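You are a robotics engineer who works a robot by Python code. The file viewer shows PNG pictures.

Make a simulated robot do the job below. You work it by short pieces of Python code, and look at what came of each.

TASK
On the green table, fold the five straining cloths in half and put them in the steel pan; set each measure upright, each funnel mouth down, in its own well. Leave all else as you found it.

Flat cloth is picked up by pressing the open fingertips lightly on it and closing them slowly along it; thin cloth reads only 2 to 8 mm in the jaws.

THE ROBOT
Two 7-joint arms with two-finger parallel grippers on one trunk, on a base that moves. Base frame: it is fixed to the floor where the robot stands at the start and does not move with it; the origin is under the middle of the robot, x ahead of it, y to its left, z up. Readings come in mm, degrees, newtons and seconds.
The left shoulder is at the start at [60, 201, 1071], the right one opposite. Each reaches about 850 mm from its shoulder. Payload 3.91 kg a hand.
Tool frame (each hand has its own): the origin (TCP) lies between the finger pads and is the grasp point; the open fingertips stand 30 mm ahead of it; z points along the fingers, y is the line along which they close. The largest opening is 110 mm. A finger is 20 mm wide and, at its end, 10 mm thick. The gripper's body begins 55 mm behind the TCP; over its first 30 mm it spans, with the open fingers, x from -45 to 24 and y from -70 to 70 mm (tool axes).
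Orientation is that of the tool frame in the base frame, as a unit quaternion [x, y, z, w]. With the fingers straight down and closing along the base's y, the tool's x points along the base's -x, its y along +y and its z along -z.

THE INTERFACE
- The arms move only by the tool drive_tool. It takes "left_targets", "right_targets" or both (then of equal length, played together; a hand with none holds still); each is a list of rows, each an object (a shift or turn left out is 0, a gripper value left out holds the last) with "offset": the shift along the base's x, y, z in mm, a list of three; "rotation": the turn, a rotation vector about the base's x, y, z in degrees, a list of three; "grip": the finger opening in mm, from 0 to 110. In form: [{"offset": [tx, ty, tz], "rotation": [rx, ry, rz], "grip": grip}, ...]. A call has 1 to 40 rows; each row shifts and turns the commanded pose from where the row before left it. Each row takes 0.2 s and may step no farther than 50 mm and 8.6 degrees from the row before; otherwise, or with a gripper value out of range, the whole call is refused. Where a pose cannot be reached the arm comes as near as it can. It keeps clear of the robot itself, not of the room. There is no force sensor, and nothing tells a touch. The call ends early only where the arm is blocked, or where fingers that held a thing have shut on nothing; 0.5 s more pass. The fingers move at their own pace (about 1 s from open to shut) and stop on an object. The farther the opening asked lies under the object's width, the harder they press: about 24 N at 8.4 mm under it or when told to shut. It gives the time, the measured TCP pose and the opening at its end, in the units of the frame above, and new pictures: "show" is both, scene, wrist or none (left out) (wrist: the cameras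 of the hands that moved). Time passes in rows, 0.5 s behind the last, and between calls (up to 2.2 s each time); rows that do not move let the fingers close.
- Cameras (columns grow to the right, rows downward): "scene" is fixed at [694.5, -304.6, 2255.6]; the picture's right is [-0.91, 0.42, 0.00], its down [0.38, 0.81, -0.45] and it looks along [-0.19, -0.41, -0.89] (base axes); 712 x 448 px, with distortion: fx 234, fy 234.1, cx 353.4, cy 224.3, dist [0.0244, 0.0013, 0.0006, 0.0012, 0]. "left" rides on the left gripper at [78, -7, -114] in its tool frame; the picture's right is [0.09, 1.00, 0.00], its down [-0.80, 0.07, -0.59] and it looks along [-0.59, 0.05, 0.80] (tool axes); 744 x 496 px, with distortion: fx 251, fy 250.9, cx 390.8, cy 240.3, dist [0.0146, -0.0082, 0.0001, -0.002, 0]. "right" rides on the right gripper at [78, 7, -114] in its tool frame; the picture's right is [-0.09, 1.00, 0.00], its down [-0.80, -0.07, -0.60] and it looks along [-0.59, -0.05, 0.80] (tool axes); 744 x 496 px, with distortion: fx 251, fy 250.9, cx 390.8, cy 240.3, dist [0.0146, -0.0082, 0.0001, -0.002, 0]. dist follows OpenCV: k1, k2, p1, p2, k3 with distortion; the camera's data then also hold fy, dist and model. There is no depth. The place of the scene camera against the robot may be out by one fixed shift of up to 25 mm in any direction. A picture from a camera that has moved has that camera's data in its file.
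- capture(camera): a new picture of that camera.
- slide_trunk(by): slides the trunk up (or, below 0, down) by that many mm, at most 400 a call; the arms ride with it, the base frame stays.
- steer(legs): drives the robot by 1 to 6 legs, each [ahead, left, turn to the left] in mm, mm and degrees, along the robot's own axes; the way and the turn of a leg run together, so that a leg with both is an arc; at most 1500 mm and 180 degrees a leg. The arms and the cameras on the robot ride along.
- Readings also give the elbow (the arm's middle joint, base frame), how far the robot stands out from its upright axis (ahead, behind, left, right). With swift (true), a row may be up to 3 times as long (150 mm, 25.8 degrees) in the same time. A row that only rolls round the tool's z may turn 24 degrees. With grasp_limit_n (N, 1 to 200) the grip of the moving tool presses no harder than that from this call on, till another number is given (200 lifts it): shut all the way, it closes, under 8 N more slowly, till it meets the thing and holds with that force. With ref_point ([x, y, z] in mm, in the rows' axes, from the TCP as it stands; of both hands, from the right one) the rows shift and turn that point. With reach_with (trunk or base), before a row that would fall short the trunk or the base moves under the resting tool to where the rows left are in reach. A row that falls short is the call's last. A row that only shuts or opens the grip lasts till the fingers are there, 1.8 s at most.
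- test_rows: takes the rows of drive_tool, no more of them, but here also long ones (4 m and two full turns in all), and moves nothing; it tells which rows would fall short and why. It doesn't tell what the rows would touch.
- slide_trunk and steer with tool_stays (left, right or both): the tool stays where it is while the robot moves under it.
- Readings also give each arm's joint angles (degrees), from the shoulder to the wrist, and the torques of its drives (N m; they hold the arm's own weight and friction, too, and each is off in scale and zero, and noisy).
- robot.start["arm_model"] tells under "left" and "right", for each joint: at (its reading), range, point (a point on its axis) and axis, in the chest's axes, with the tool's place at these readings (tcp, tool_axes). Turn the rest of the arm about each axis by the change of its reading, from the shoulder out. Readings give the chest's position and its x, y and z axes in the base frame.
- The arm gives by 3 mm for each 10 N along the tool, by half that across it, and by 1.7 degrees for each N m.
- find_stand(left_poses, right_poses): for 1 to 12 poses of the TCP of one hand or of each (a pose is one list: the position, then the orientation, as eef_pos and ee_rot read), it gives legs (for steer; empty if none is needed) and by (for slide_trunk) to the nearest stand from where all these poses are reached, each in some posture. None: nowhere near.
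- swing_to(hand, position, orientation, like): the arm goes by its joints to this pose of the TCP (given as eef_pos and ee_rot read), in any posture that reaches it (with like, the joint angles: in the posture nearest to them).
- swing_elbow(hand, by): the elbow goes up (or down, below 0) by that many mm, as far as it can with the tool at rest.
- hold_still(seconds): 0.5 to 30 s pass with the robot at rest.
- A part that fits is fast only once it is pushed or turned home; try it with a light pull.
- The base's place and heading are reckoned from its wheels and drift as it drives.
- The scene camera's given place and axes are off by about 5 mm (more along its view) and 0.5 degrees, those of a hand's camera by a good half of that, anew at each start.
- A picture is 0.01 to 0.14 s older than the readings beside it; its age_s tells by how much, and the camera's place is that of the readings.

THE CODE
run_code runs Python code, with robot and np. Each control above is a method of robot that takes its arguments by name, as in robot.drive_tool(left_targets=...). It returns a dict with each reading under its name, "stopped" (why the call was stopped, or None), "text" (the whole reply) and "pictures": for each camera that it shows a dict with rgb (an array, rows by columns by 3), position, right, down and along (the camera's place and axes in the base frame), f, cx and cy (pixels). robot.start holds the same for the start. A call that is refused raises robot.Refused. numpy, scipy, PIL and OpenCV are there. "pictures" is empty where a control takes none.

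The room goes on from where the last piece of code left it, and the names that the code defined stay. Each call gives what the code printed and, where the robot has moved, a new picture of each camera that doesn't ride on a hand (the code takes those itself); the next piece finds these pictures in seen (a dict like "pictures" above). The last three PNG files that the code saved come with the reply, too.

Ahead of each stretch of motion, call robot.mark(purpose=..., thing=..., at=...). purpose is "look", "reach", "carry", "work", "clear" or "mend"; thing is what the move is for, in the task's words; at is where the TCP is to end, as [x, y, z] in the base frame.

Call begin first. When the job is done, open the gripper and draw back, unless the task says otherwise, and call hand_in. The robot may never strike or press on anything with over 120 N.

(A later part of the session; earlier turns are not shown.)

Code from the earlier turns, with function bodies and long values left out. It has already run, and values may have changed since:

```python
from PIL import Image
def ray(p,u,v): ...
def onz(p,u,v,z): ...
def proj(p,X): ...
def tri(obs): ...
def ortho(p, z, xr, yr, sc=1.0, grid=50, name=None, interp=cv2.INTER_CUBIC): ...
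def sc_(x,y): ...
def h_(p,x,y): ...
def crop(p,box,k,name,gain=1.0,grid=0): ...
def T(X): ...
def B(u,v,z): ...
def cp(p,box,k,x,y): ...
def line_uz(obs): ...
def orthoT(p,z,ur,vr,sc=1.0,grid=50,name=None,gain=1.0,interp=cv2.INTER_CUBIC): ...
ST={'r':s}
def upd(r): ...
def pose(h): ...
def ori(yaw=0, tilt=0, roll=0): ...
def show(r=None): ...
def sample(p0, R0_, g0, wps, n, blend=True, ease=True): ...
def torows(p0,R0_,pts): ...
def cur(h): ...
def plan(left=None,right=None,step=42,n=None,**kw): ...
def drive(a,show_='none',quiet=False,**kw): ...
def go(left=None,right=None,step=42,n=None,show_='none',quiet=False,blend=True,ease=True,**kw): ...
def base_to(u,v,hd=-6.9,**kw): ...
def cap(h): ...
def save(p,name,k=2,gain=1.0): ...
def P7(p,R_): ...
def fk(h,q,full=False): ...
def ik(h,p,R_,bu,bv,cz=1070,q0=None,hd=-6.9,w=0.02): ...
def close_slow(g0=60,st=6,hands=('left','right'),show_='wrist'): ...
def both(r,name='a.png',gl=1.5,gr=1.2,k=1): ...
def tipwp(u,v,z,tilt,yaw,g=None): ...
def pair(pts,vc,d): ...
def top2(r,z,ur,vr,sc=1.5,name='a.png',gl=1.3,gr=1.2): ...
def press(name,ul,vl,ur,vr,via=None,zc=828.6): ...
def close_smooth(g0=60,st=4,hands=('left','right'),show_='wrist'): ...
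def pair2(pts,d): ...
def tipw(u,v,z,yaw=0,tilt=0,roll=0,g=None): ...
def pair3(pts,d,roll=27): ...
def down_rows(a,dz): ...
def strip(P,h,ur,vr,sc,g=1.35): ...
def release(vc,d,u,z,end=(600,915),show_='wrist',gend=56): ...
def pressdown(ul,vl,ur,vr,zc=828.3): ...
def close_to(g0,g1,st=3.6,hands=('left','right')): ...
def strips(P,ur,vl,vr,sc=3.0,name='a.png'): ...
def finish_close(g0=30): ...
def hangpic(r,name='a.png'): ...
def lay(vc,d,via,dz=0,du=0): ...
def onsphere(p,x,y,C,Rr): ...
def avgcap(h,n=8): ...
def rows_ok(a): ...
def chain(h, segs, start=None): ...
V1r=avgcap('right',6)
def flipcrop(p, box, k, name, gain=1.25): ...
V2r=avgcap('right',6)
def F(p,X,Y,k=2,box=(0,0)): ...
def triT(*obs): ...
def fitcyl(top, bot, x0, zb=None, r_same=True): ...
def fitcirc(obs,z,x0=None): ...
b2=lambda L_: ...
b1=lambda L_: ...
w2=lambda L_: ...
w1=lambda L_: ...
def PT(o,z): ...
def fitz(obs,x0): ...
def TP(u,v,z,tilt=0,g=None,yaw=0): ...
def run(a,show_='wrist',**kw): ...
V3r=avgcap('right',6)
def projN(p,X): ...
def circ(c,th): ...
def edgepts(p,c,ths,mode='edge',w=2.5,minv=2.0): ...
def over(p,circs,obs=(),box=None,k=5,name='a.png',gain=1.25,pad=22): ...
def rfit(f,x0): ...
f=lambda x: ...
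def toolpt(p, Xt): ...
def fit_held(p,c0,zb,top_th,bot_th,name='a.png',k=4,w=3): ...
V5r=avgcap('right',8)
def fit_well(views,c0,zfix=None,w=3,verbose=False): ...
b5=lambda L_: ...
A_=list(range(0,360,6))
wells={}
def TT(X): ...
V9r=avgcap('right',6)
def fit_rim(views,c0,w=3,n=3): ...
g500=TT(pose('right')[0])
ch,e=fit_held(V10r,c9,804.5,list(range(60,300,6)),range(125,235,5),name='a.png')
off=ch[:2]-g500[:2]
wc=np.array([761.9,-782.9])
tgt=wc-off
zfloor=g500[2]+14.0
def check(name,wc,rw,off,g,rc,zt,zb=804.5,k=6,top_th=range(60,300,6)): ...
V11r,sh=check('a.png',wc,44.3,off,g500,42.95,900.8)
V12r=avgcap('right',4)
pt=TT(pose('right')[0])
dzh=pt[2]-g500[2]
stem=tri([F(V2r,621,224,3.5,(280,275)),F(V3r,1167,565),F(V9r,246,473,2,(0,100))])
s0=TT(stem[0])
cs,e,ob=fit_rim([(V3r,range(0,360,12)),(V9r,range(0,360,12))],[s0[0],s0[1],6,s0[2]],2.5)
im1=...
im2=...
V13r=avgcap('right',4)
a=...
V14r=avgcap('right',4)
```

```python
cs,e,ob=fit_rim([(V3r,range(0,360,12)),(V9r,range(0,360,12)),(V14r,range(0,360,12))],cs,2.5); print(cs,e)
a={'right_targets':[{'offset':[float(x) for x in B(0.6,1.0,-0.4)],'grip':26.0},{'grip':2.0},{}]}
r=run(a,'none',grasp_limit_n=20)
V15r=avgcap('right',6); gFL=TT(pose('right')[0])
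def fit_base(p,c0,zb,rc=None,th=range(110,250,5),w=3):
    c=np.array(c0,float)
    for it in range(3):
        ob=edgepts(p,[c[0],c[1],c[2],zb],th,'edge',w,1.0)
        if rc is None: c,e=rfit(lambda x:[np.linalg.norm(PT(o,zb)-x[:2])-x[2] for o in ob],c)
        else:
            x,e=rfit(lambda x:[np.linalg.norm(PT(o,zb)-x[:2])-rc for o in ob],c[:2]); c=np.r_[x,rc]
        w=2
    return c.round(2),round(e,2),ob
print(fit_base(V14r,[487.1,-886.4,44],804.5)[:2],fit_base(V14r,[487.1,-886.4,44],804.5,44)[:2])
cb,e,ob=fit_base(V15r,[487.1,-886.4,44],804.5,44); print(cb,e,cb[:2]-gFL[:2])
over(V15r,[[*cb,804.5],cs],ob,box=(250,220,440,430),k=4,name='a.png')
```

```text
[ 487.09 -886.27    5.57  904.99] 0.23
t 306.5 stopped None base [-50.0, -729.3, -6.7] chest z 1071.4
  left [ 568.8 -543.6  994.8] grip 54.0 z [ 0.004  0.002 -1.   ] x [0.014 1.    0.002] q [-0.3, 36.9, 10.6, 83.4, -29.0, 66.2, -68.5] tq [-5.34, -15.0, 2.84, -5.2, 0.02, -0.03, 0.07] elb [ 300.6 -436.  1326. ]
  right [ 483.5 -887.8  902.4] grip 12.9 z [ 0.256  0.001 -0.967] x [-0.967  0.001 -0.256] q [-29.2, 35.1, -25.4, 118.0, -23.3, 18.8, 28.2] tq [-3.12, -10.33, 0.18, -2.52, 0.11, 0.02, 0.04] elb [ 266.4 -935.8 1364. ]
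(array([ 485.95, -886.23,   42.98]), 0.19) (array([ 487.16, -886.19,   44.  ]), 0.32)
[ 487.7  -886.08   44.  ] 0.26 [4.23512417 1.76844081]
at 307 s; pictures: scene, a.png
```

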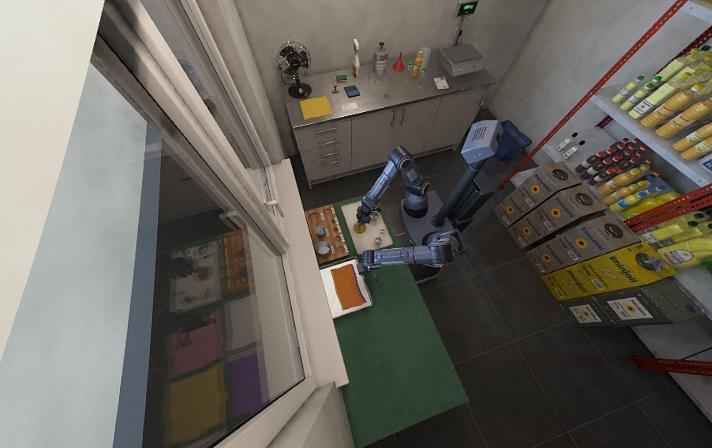

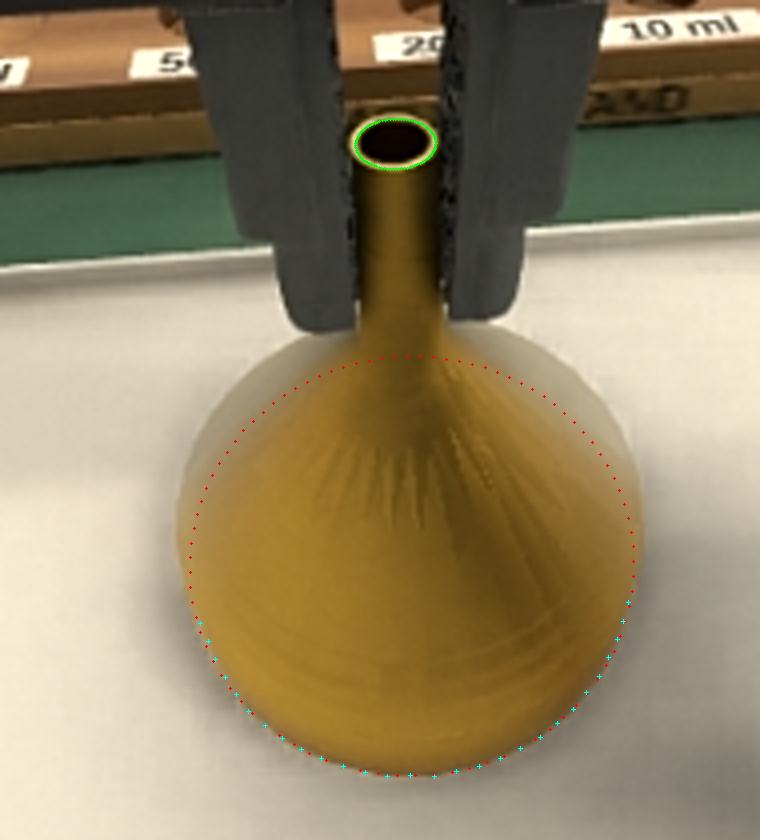

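```python
cw,e,ob=fit_well([(V5r,A_)],[763,-1043,45,830.5],zfix=830.5); print(cw,e)
wc=np.array([cw[0]+0.4,cw[1]]); off=np.array([3.8,1.75]); tgt=wc-off; zfloor=gFL[2]+14.0; print(tgt,zfloor)
robot.mark(purpose='carry',thing='large funnel to its well',at=[float(x) for x in B(*tgt,zfloor)])
a=plan(right=[TP(486,-889,940,15),TP(540,-935,960,15),TP(650,-1030,960,15),TP(738,-1044,950,15),TP(*tgt,zfloor+19,15)],step=34)
r=run(a,'none')
def checkF(name,wc,rw,off,g,rc,zb=804.5,k=6):
    p=avgcap('right',8); pt=TT(pose('right')[0]); z=zb+pt[2]-g[2]
    cb,e2,ob=fit_base(p,[pt[0]+off[0],pt[1]+off[1],rc],z,rc,w=2)
    ow=edgepts(p,[*wc,rw,830.5],range(115,245,5),'up',2.0,1.0)
    cw,e3=rfit(lambda x:[np.linalg.norm(PT(o,830.5)-x[:2])-rw for o in ow],wc)
    print('bottom',cb,e2,'rel',(cb[:2]-pt[:2]).round(2),'z',round(z,1),'well',cw.round(2),round(e3,2),len(ow),'shift',(cw-cb[:2]).round(2))
    over(p,[[*cw,rw,830.5],[*cb,z],[pt[0]+cs[0]-g[0],pt[1]+cs[1]-g[1],cs[2],cs[3]+pt[2]-g[2]]],ob+ow,k=k,name=name)
    return p,cw-cb[:2]
V16r,sh=checkF('a.png',wc,45.15,off,gFL,43.7,k=5)
```

```text
[  763.43 -1043.07    45.2    830.5 ] 0.22
[  760.03 -1044.82] 916.4
t 309.9 stopped None base [-50.1, -729.3, -6.7] chest z 1071.4
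  left [ 568.8 -544.1  995. ] grip 54.0 z [ 0.004  0.002 -1.   ] x [0.014 1.    0.002] q [-0.3, 36.7, 10.7, 83.6, -29.0, 66.1, -68.4] tq [-5.38, -14.71, 2.85, -5.33, 0.01, -0.03, 0.06] elb [ 299.6 -436.2 1326. ]
  right [  759.9 -1045.6   936.1] grip 12.9 z [ 0.258 -0.002 -0.966] x [-0.966  0.    -0.258] q [5.1, 64.3, -10.2, 34.8, -8.8, 63.1, -8.0] tq [-7.64, -21.63, 0.49, -7.16, 0.1, -0.25, 0.02] elb [  400.8 -1006.1  1200. ]
bottom [  763.94 -1043.97    43.7 ] 0.26 rel [4.02 1.61] z 838.2 well [  763.57 -1042.7 ] 0.18 26 shift [-0.37  1.27]
at 310 s; pictures: scene, a.png
```

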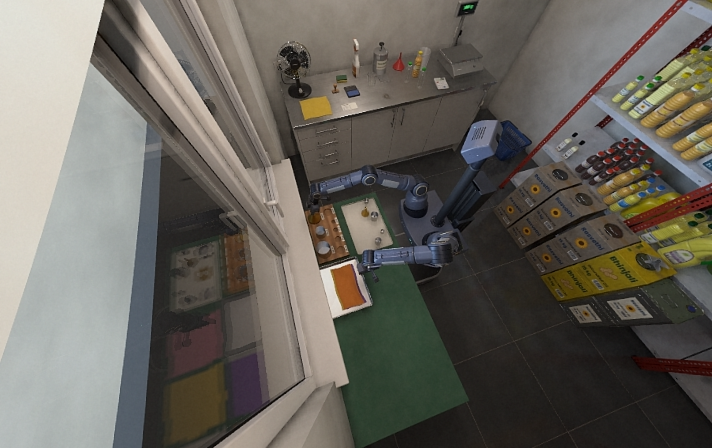

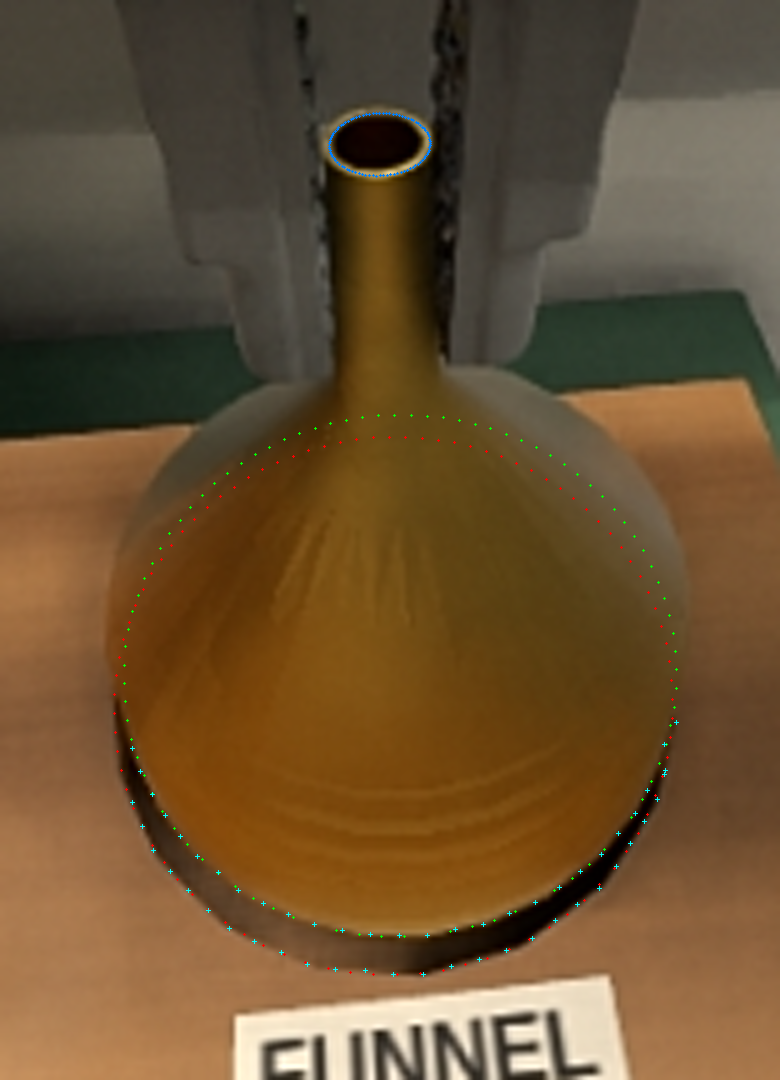

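```python
def insert(tgt,sh,zfloor,tilt):
    pt=TT(pose('right')[0]); want=pt[:2]+sh; cmd=0.5*(want+(np.array(tgt)+sh))
    a={'right_targets':chain('right',[([TP(*cmd,zfloor+16,tilt)],1,False),([TP(*cmd,zfloor,tilt)],4,True)])}
    r=run(a,'none'); print('want',want.round(1),round(zfloor,1)); return r
r=insert(tgt,sh,zfloor,15)
V17r=avgcap('right',4); pt=TT(pose('right')[0])
over(V17r,[[*wc,45.15,830.5],[pt[0]+cs[0]-gFL[0],pt[1]+cs[1]-gFL[1],cs[2],cs[3]+pt[2]-gFL[2]]],k=4,name='a.png',pad=35)
# small funnel
stem=tri([F(V2r,1097,514,3.5,(280,275)),F(V9r,527,773,2,(0,100))]); s0=TT(stem[0]); print(s0,stem[1])
cs2,e,ob=fit_rim([(V2r,range(0,360,12)),(V9r,range(0,360,12))],[s0[0],s0[1],5.5,s0[2]],2.5); print(cs2,e)
im1,_=over(V2r,[cs2,[cs2[0],cs2[1],28,804.5],[cs2[0],cs2[1],7,850]],ob,k=6,name='b.png',box=(490,385,620,480))
```

```text
t 311.5 stopped None base [-50.0, -729.3, -6.7] chest z 1071.4
  left [ 568.8 -544.1  995. ] grip 54.0 z [ 0.004  0.002 -1.   ] x [0.014 1.    0.002] q [-0.3, 36.7, 10.7, 83.6, -29.0, 66.1, -68.4] tq [-5.3, -15.0, 2.87, -5.2, 0.02, 0.0, 0.05] elb [ 299.6 -436.2 1326. ]
  right [  759.5 -1044.1   916.7] grip 12.9 z [ 0.26  -0.    -0.966] x [-0.966  0.001 -0.26 ] q [5.5, 65.3, -10.2, 36.2, -8.8, 60.6, -7.9] tq [-8.14, -22.4, 0.42, -6.49, 0.02, -0.41, 0.07] elb [  402.8 -1005.9  1194. ]
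want [  759.5 -1044.3] 916.4
[ 411.96922974 -980.87750667  888.84761216] [0.7, 0.7]
[ 411.48 -980.95    5.62  889.26] 0.18
at 311 s; pictures: scene, a.png, b.png
```

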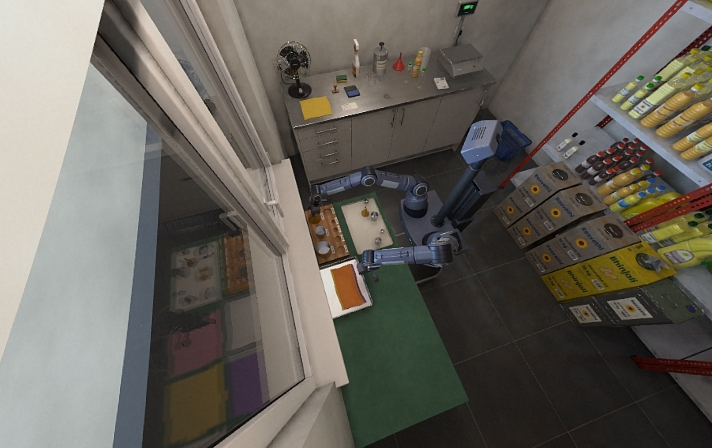

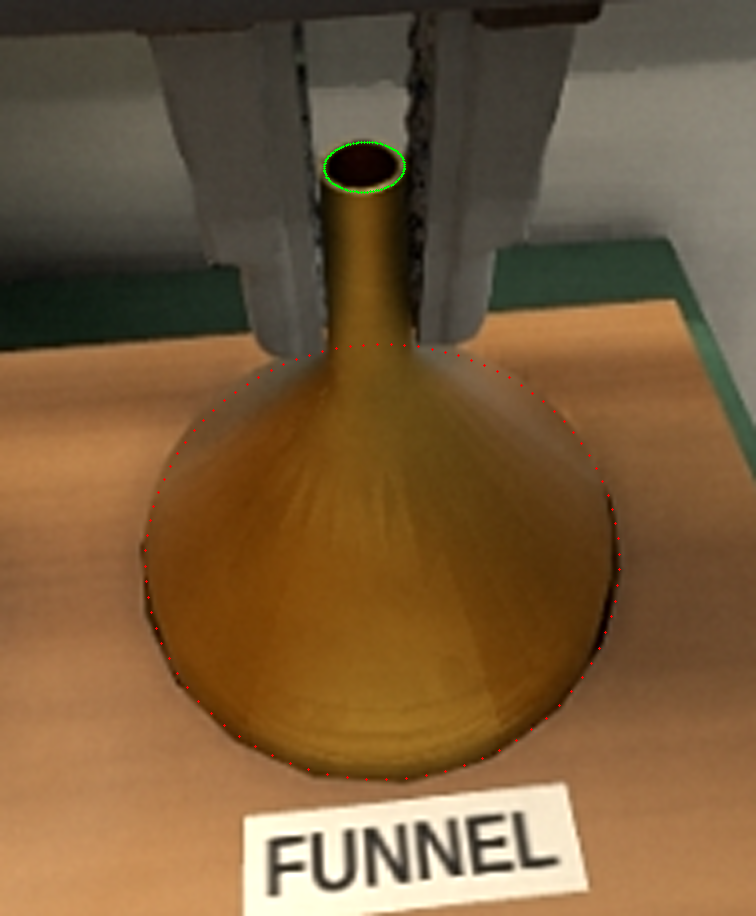

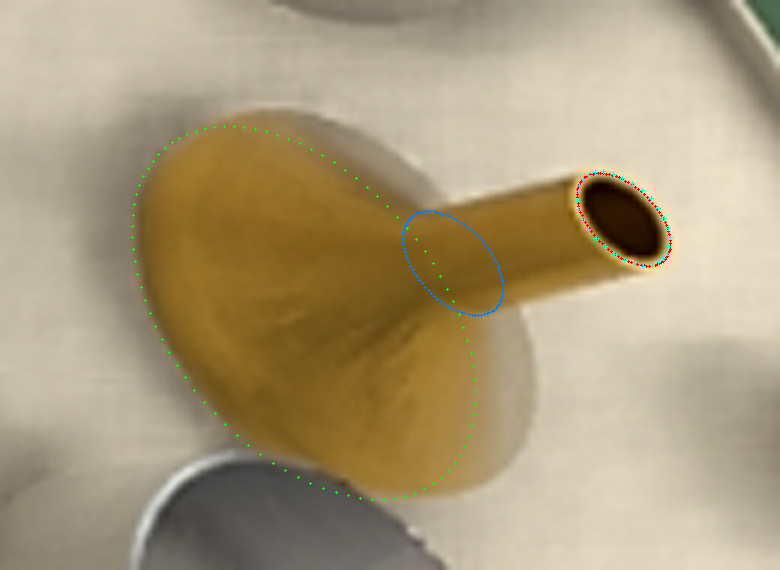

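```python
def letgo(g,wps,thing):
    robot.mark(purpose='clear',thing=thing,at=[float(x) for x in wps[-1][0]])
    a={'right_targets':[{'grip':float(g)}]+chain('right',[(wps,3,False)],start=(*cur('right'),float(g)))}
    run(a,'none',quiet=True); return avgcap('right',6)
V18r=letgo(38,[TP(750,-1044,940,15,38),TP(722,-1042,962,14,38)],'large funnel')
flipcrop(V18r,(100,200,600,496),3,'b.png')
robot.mark(purpose='reach',thing='small funnel',at=[float(x) for x in B(411,-982.7,885)])
a=plan(right=[TP(560,-1010,972,7,40),TP(425,-984,948,0,40),TP(411,-982.5,920,0,40),TP(411,-982.5,885.5,0,40)],step=36)
r=run(a,'none')
V19r=avgcap('right',6)
flipcrop(V19r,(100,200,700,496),2.5,'a.png')
```

```text
t 316.2 stopped None base [-50.0, -729.3, -6.8] chest z 1071.4
  left [ 568.7 -544.   995. ] grip 54.0 z [ 0.004  0.002 -1.   ] x [0.014 1.    0.002] q [-0.3, 36.9, 10.6, 83.4, -29.0, 66.2, -68.5] tq [-5.29, -15.23, 2.84, -5.12, 0.01, -0.03, 0.05] elb [ 300.6 -436.  1326. ]
  right [ 410.2 -982.8  886.1] grip 41.0 z [-0.     0.002 -1.   ] x [-1. -0.  0.] q [-8.6, 27.6, -19.6, 122.0, -21.7, 30.4, 10.0] tq [-3.33, -9.68, 0.58, -2.72, -0.04, -0.04, 0.01] elb [  252.3 -1011.   1361. ]
at 316 s; pictures: scene, b.png, a.png
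```

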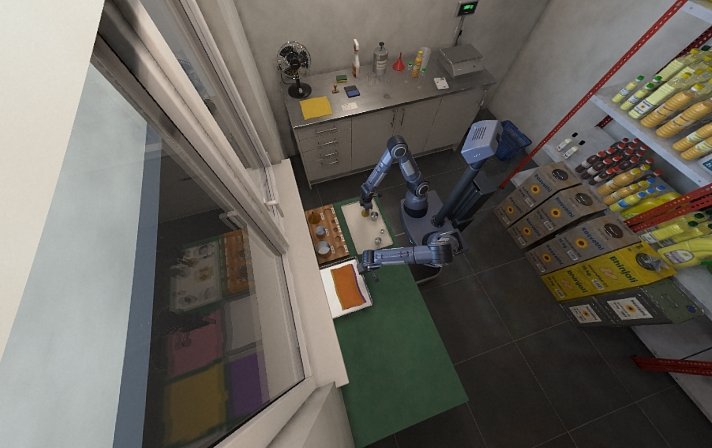

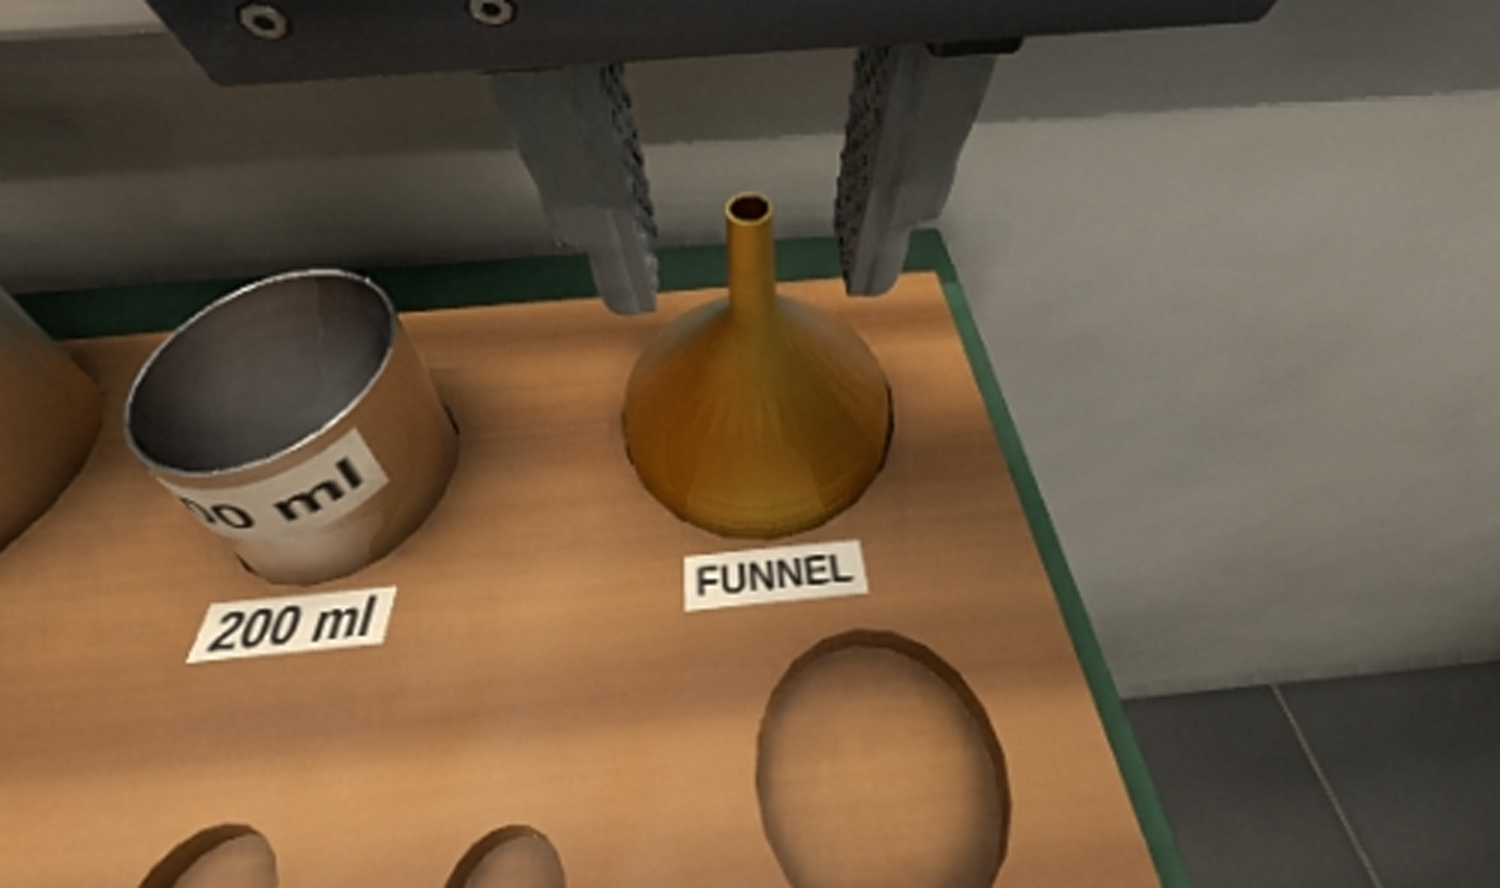

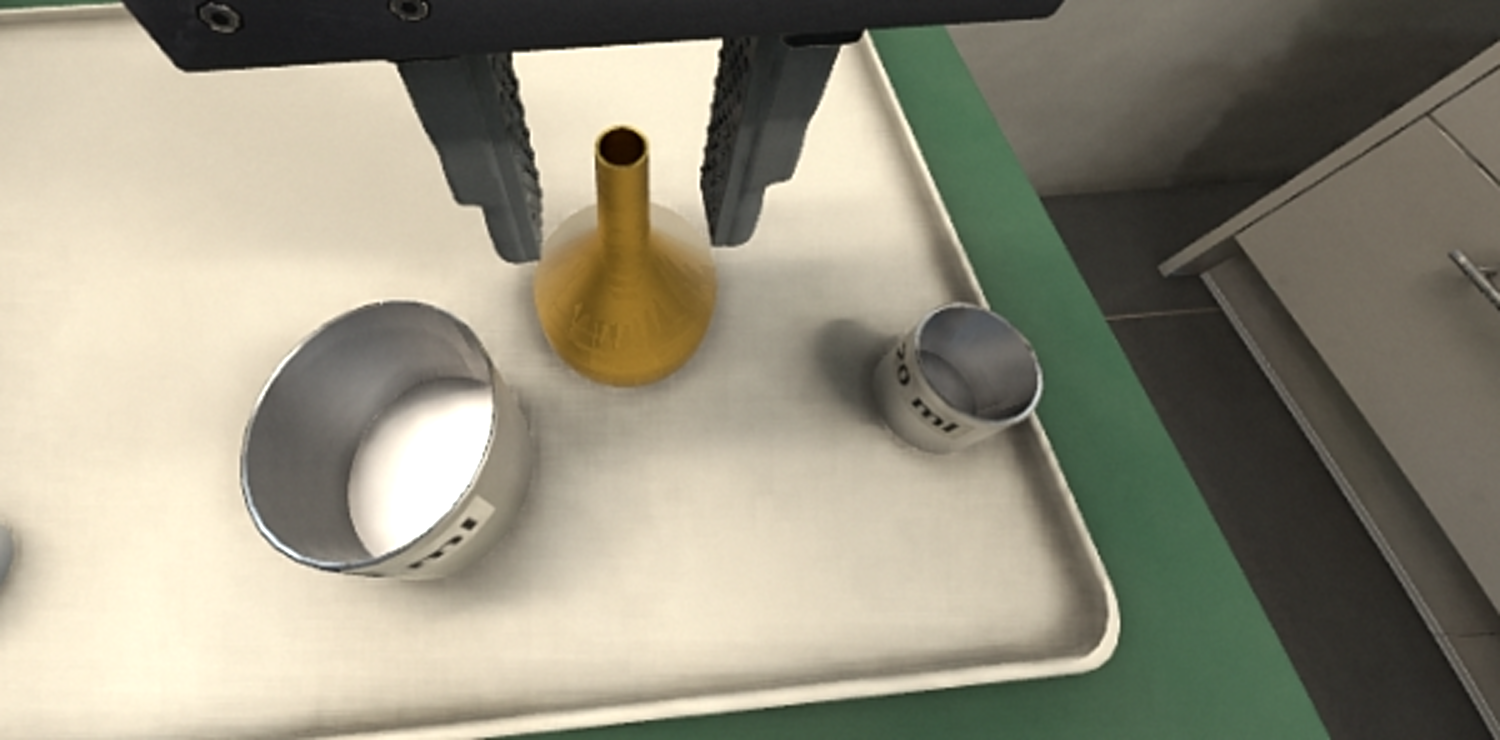

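```python
cs,e,ob=fit_rim([(V2r,range(0,360,12)),(V9r,range(0,360,12)),(V19r,range(0,360,12))],cs2,2.5); print(cs,e)
print(fit_base(V19r,[*cs[:2],27.5],804.5)[:2])
a={'right_targets':[{'grip':2.0},{}]}
r=run(a,'none',grasp_limit_n=20)
V20r=avgcap('right',6); gFS=TT(pose('right')[0])
cb,e,ob=fit_base(V20r,[*cs[:2],27.7],804.5,27.7); print(cb,e,cb[:2]-gFS[:2])
over(V20r,[[*cb,804.5],cs],ob,box=(290,230,410,370),k=5,name='a.png')
FAR=list(range(-100,101,6))
for k,c0,views in (('FS',[663.5,-1063.3,29.2],[(V18r,A_),(V9r,FAR)]),('10',[647.5,-978.7,13.4],[(V18r,A_),(V9r,FAR),(V3r,FAR)]),('20',[650,-913,16.2],[(V18r,A_),(V14r,range(80,280,6))]),('50',[654.5,-843.3,21.3],[(V13r,A_),(V2r,FAR)]),('100',[658.8,-763.2,26.8],[(V13r,A_),(V2r,FAR),(V3r,FAR)])):
    c,e,ob=fit_well(views,[*c0,830.5],zfix=830.5,w=2.5); wells[k]=c; print(k,c,e,len(ob))
```

```text
[ 411.39 -980.94    5.7   889.21] 0.25
(array([ 410.01, -981.22,   26.67]), 0.13)
t 317.7 stopped None base [-50.0, -729.3, -6.7] chest z 1071.4
  left [ 568.8 -544.   995. ] grip 54.0 z [ 0.004  0.002 -1.   ] x [0.014 1.    0.002] q [-0.3, 36.9, 10.6, 83.4, -29.0, 66.2, -68.5] tq [-5.31, -14.94, 2.76, -5.27, 0.02, -0.03, 0.05] elb [ 300.6 -436.  1326. ]
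  right [ 410.6 -982.3  886.8] grip 12.5 z [ 0.  0. -1.] x [-1. -0.  0.] q [-8.9, 27.6, -19.6, 122.0, -21.7, 30.5, 10.1] tq [-3.25, -9.69, 0.87, -3.22, 0.14, 0.15, 0.0] elb [  252.2 -1010.   1361. ]
[ 411.96 -980.69   27.7 ] 0.28 [1.37728239 1.59826828]
FS [  663.1  -1063.      29.25   830.5 ] 0.23 77
10 [ 647.43 -978.07   13.09  830.5 ] 0.21 91
20 [ 649.52 -912.82   16.59  830.5 ] 1.12 53
50 [ 654.6  -843.07   21.38  830.5 ] 0.38 71
100 [ 659.68 -762.9    26.74  830.5 ] 0.36 102
at 318 s; pictures: scene, a.png
```

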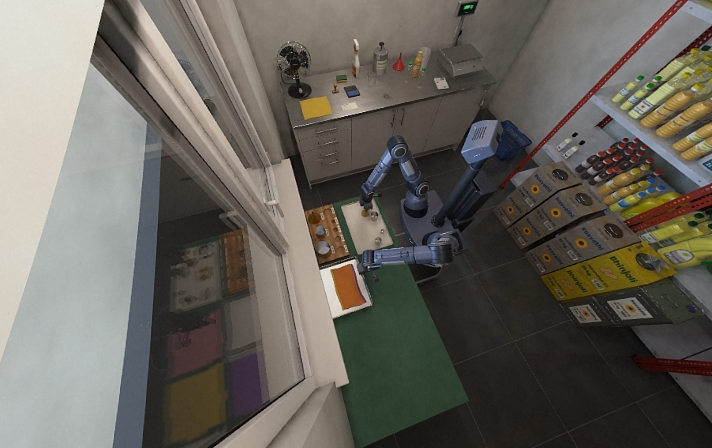

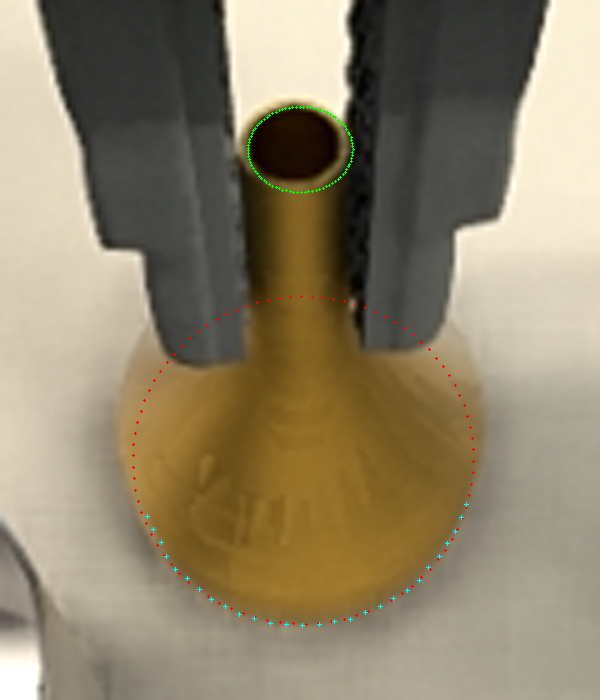

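```python
wc=wells['FS'][:2].copy(); off=np.array([1.2,1.6]); tgt=wc-off; zfloor=gFS[2]+13.8; print(tgt,zfloor)
robot.mark(purpose='carry',thing='small funnel to its well',at=[float(x) for x in B(*tgt,zfloor)])
a=plan(right=[TP(414,-983,922,0),TP(470,-1003,945,0),TP(635,-1058,945,0),TP(*tgt,zfloor+19,0)],step=34)
r=run(a,'none')
V21r,sh=checkF('a.png',wc,29.2,off,gFS,27.7,k=6)
```

```text
[  661.9 -1064.6] 900.5999999999999
t 320.4 stopped None base [-50.1, -729.3, -6.8] chest z 1071.4
  left [ 568.6 -544.2  995.1] grip 54.0 z [ 0.004  0.002 -1.   ] x [0.014 1.    0.002] q [-0.3, 36.7, 10.7, 83.6, -29.0, 66.1, -68.4] tq [-5.22, -14.73, 2.83, -5.38, 0.03, 0.04, 0.05] elb [ 299.6 -436.2 1326. ]
  right [  661.4 -1064.8   920.6] grip 12.5 z [-0.002  0.002 -1.   ] x [-1.    -0.     0.002] q [5.3, 55.0, -12.4, 53.8, -10.2, 67.8, -8.6] tq [-6.96, -20.03, 0.6, -5.84, -0.07, -0.04, 0.02] elb [  372.4 -1021.7  1245. ]
bottom [  662.26 -1063.39    27.7 ] 0.51 rel [0.85 1.36] z 838.3 well [  663.44 -1062.9 ] 0.12 26 shift [1.18 0.49]
at 320 s; pictures: scene, a.png
```

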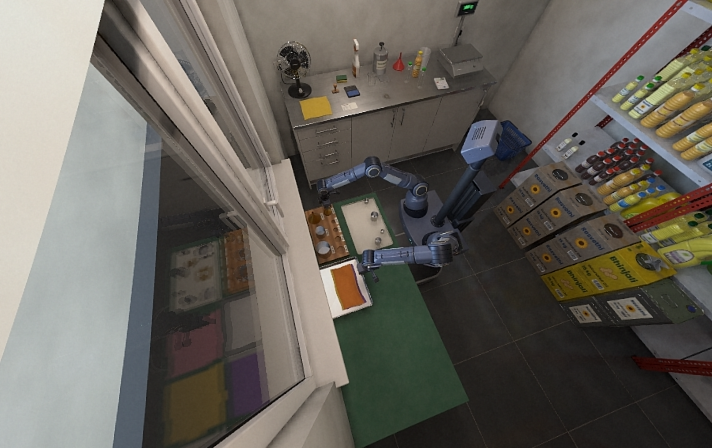

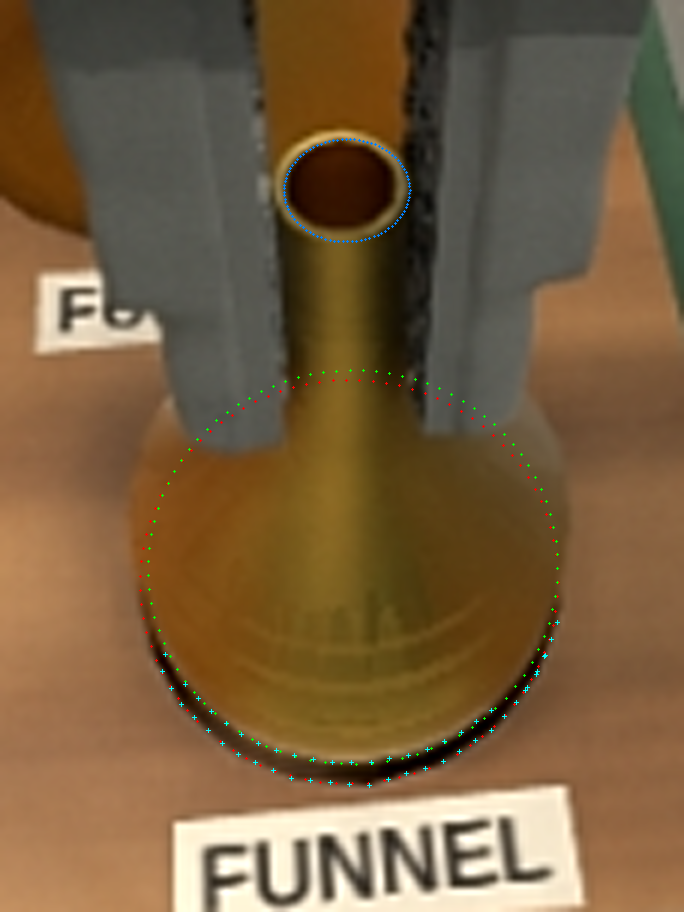

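```python
r=insert(tgt,np.array([0.85,0.3]),zfloor,0)
V22r=avgcap('right',4); pt=TT(pose('right')[0])
over(V22r,[[*wc,29.2,830.5],[pt[0]+cs[0]-gFS[0],pt[1]+cs[1]-gFS[1],cs[2],cs[3]+pt[2]-gFS[2]]],k=5,name='a.png',pad=30)
b19=lambda L_:[F(V19r,x,y,2.5,(100,200)) for x,y in L_]
c100=fitcyl(b19([(243,470),(290,355),(400,301),(470,335),(495,420),(450,515),(340,571),(270,540)]),b19([(533,440),(515,510),(470,560)]),[360,-925,25,861,804],zb=804.5)[0]; print(c100)
c100,e,ob=fit_rim([(V19r,A_),(V2r,A_),(V1r,[])],c100[:4],3); print(c100,e)
c20,e,ob2=fit_rim([(V19r,A_),(V2r,A_)],[372.6,-1068,14.5,838],3); print(c20,e)
over(V19r,[c100,[*c100[:2],c100[2]+0.5,804.5],c20,[*c20[:2],c20[2]+0.5,804.5]],ob+ob2,k=3.5,name='b.png')
```

```text
t 321.7 stopped None base [-50.0, -729.3, -6.7] chest z 1071.4
  left [ 568.8 -544.2  995. ] grip 54.0 z [ 0.004  0.002 -1.   ] x [0.014 1.    0.002] q [-0.3, 36.8, 10.6, 83.5, -29.0, 66.1, -68.5] tq [-5.23, -14.97, 2.8, -5.27, 0.01, -0.02, 0.05] elb [ 300.6 -436.  1326. ]
  right [  662.5 -1064.8   901.3] grip 12.5 z [-0.002 -0.    -1.   ] x [-1.    -0.     0.002] q [6.0, 56.7, -12.3, 54.0, -10.1, 65.8, -8.7] tq [-6.73, -20.1, 0.49, -6.06, 0.06, -0.05, 0.05] elb [  378.5 -1021.9  1236. ]
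want [  662.3 -1064.5] 900.6
[ 367.6 -924.6   25.8  858.   803. ]
[ 368.07 -925.13   25.59  859.41] 0.47
[  372.85 -1065.33    14.55   840.82] 0.38
at 322 s; pictures: scene, a.png, b.png
```

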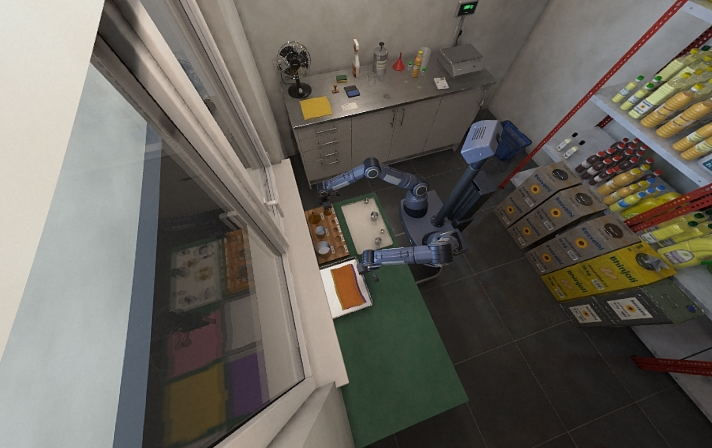

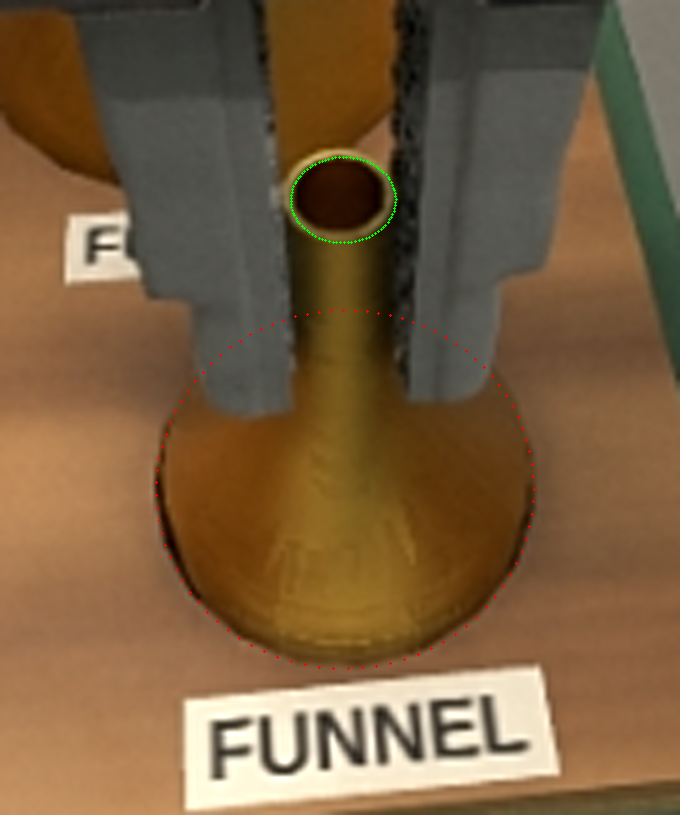

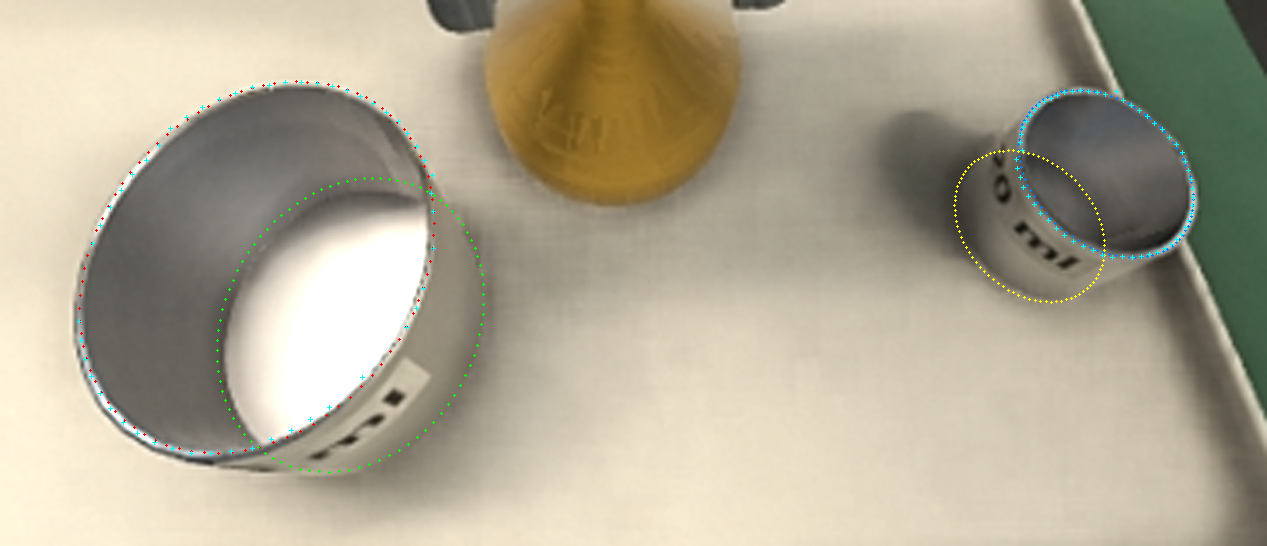

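```python
V23r=letgo(40,[TP(660,-1064.7,922,0,40),TP(636,-1064.5,944,0,42)],'small funnel')
flipcrop(V23r,(60,200,560,470),3,'b.png')
robot.mark(purpose='reach',thing='20 ml measure',at=[float(x) for x in B(372,-1067,852)])
a=plan(right=[TP(500,-1066,940,0,46),TP(385,-1067,908,0,48),TP(372.3,-1067,882,0,48),TP(372.3,-1067,852,0,48)],step=36)
r=run(a,'none')
V24r=avgcap('right',6)
flipcrop(V24r,(100,200,600,440),3,'a.png')
print(fit_held(V24r,c20,804.5,A_,range(120,240,6),name='c.png',k=8))
```

```text
t 326.1 stopped None base [-50.0, -729.3, -6.8] chest z 1071.4
  left [ 568.7 -544.2  995. ] grip 54.0 z [ 0.004  0.002 -1.   ] x [0.014 1.    0.002] q [-0.3, 36.9, 10.6, 83.4, -29.0, 66.2, -68.5] tq [-5.3, -15.27, 2.81, -5.09, 0.02, -0.02, 0.07] elb [ 300.6 -436.  1326. ]
  right [  370.6 -1067.5   852.9] grip 48.6 z [ 0.002  0.002 -1.   ] x [-1.    -0.    -0.002] q [8.0, 27.1, -21.4, 124.4, -21.9, 22.4, -6.9] tq [-3.62, -11.11, 0.25, -1.84, 0.01, 0.09, 0.05] elb [  249.4 -1053.7  1347. ]
(array([  374.51, -1065.28,    15.36,   838.85]), 0.37)
at 326 s; pictures: scene, b.png, a.png, c.png
```

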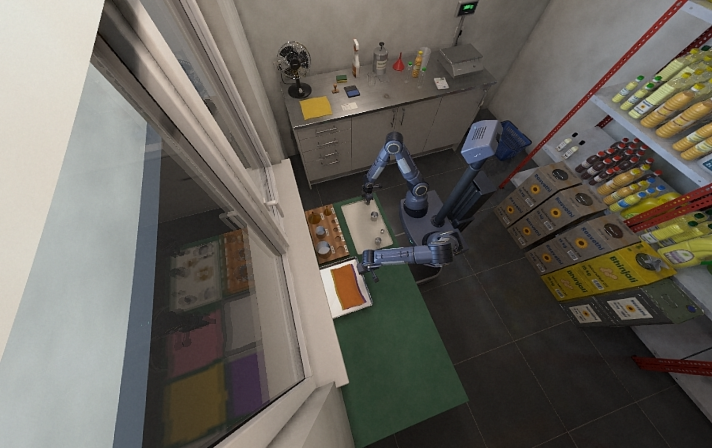

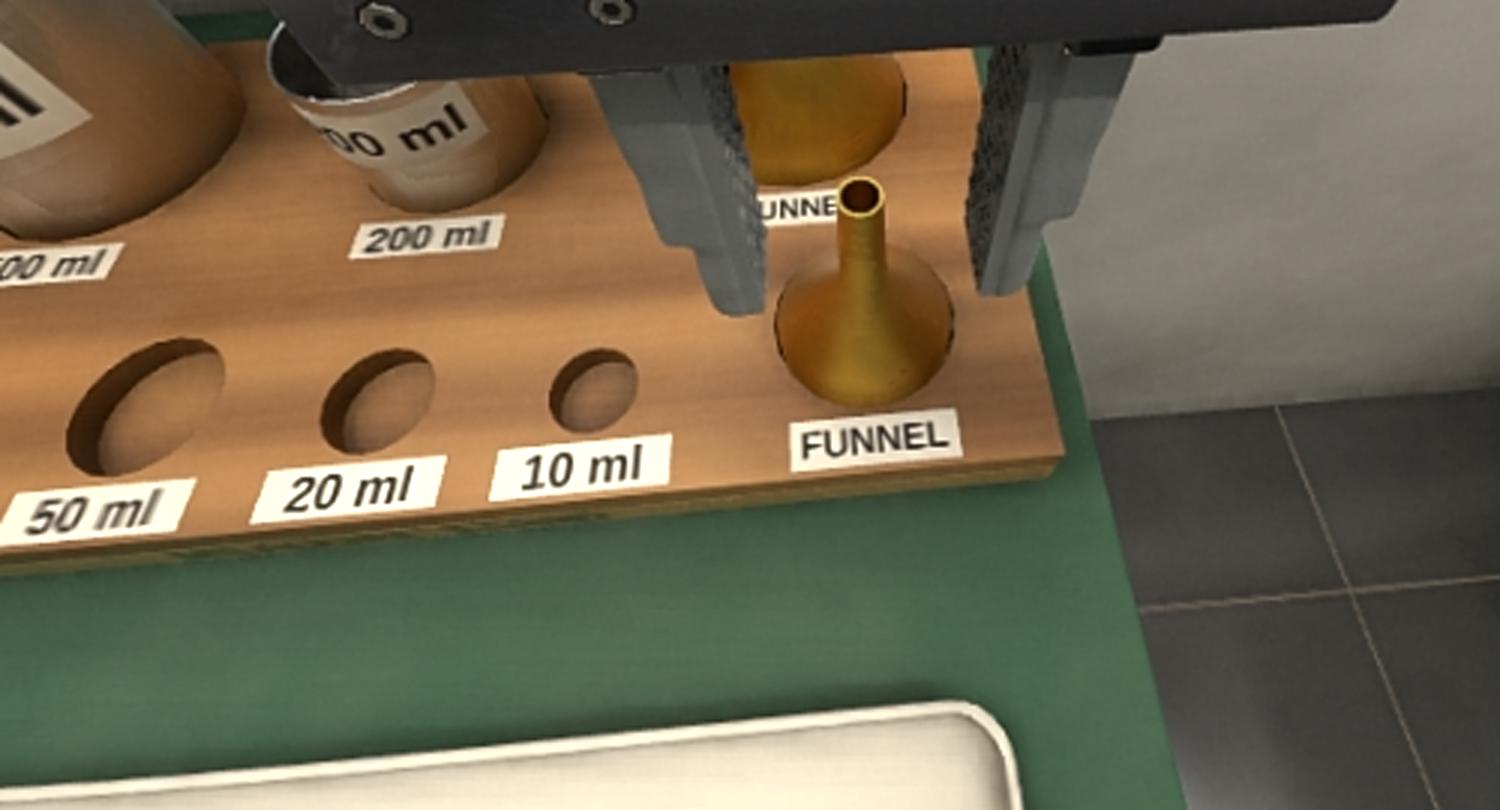

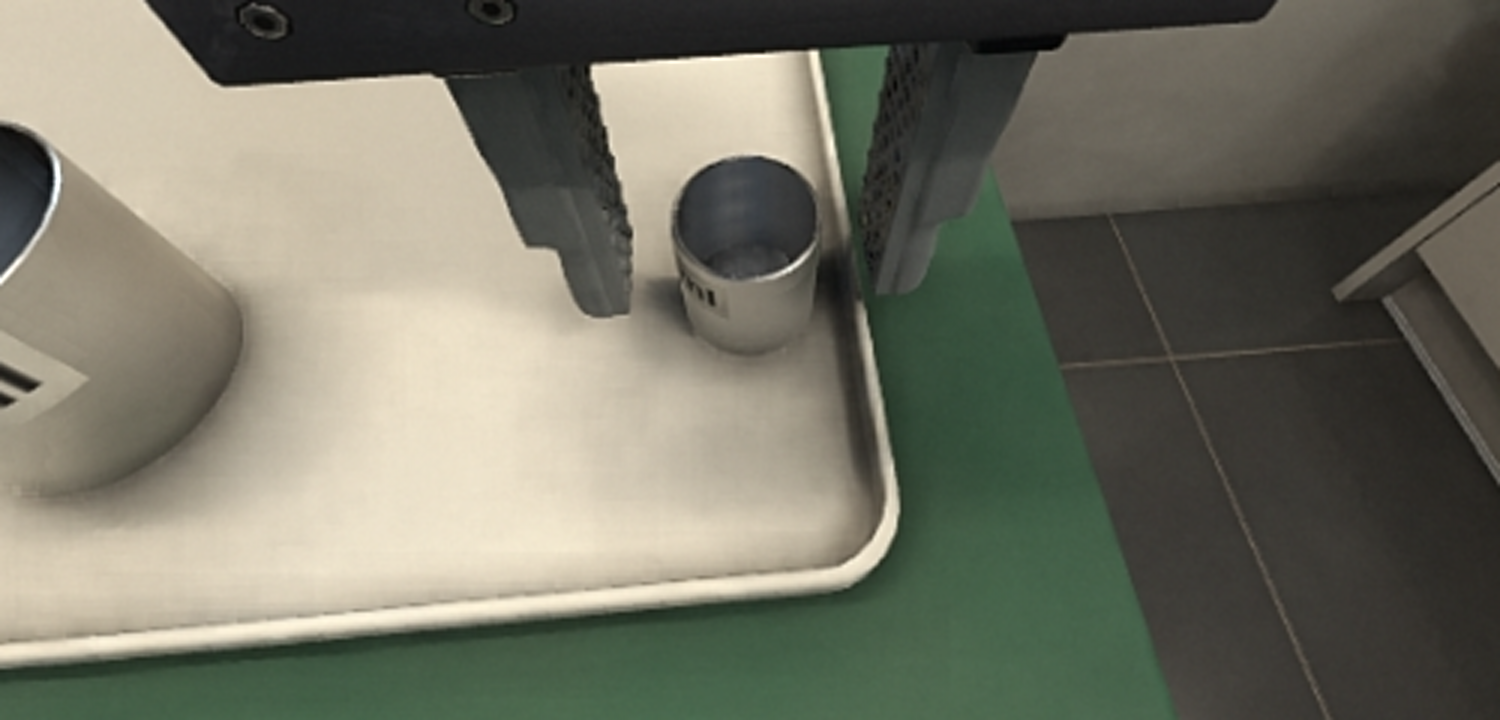

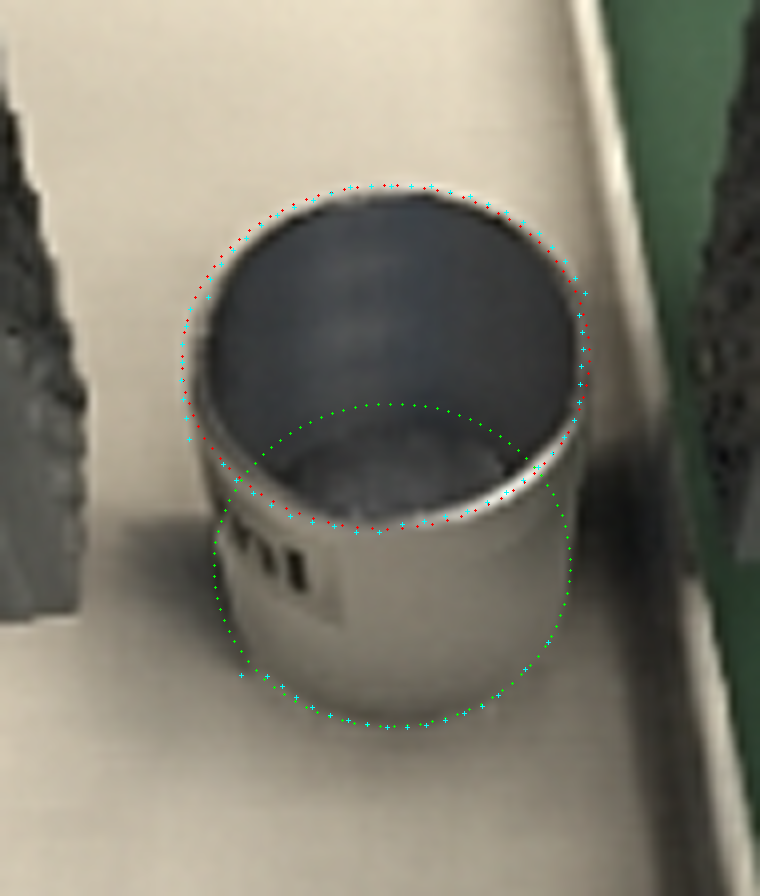

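```python
a={'right_targets':[{'grip':18.0},{}]}
r=run(a,'none',grasp_limit_n=18)
V25r=avgcap('right',8); g20=TT(pose('right')[0]); rc=ST['r']['right_grip_width']/2
cb,e,ob=fit_base(V25r,[373.5,-1065.5,15],804.5,15.0,th=range(120,240,6)); print(cb,e,cb[:2]-g20[:2])
ch,e=fit_held(V25r,[373.5,-1065.5,14.5,839.5],804.5,A_,range(120,240,6),name='a.png',k=8,w=2); print(ch,e,ch[:2]-g20[:2])
for k in ('10','20','50'):
    c,e,ob=fit_well([(V23r,A_)],wells[k],zfix=830.5,w=2.5); print(k,c,e,len(ob)); wells[k+'b']=c
```

```text
t 327.4 stopped None base [-50.0, -729.3, -6.7] chest z 1071.4
  left [ 568.7 -544.2  995. ] grip 54.0 z [ 0.004  0.002 -1.   ] x [0.014 1.    0.002] q [-0.3, 36.9, 10.6, 83.4, -29.0, 66.2, -68.5] tq [-5.25, -15.05, 2.87, -5.24, 0.01, -0.03, 0.06] elb [ 300.6 -436.  1326. ]
  right [  371.2 -1067.7   853.4] grip 29.3 z [-0.002  0.004 -1.   ] x [-1.    -0.     0.002] q [8.1, 27.1, -21.2, 124.1, -21.7, 22.9, -7.0] tq [-3.61, -11.11, 0.5, -1.97, 0.02, 0.09, 0.01] elb [  249.4 -1053.7  1347. ]
[  373.44 -1065.71    15.  ] 0.23 [2.27653429 2.03289121]
[  374.09 -1065.67    15.09   840.02] 0.46 [2.92653429 2.07289121]
10 [ 647.29 -978.08   13.39  830.5 ] 0.08 57
20 [ 650.08 -913.02   16.36  830.5 ] 0.11 60
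50 [ 654.88 -843.05   21.3   830.5 ] 0.14 57
at 327 s; pictures: scene, a.png
```

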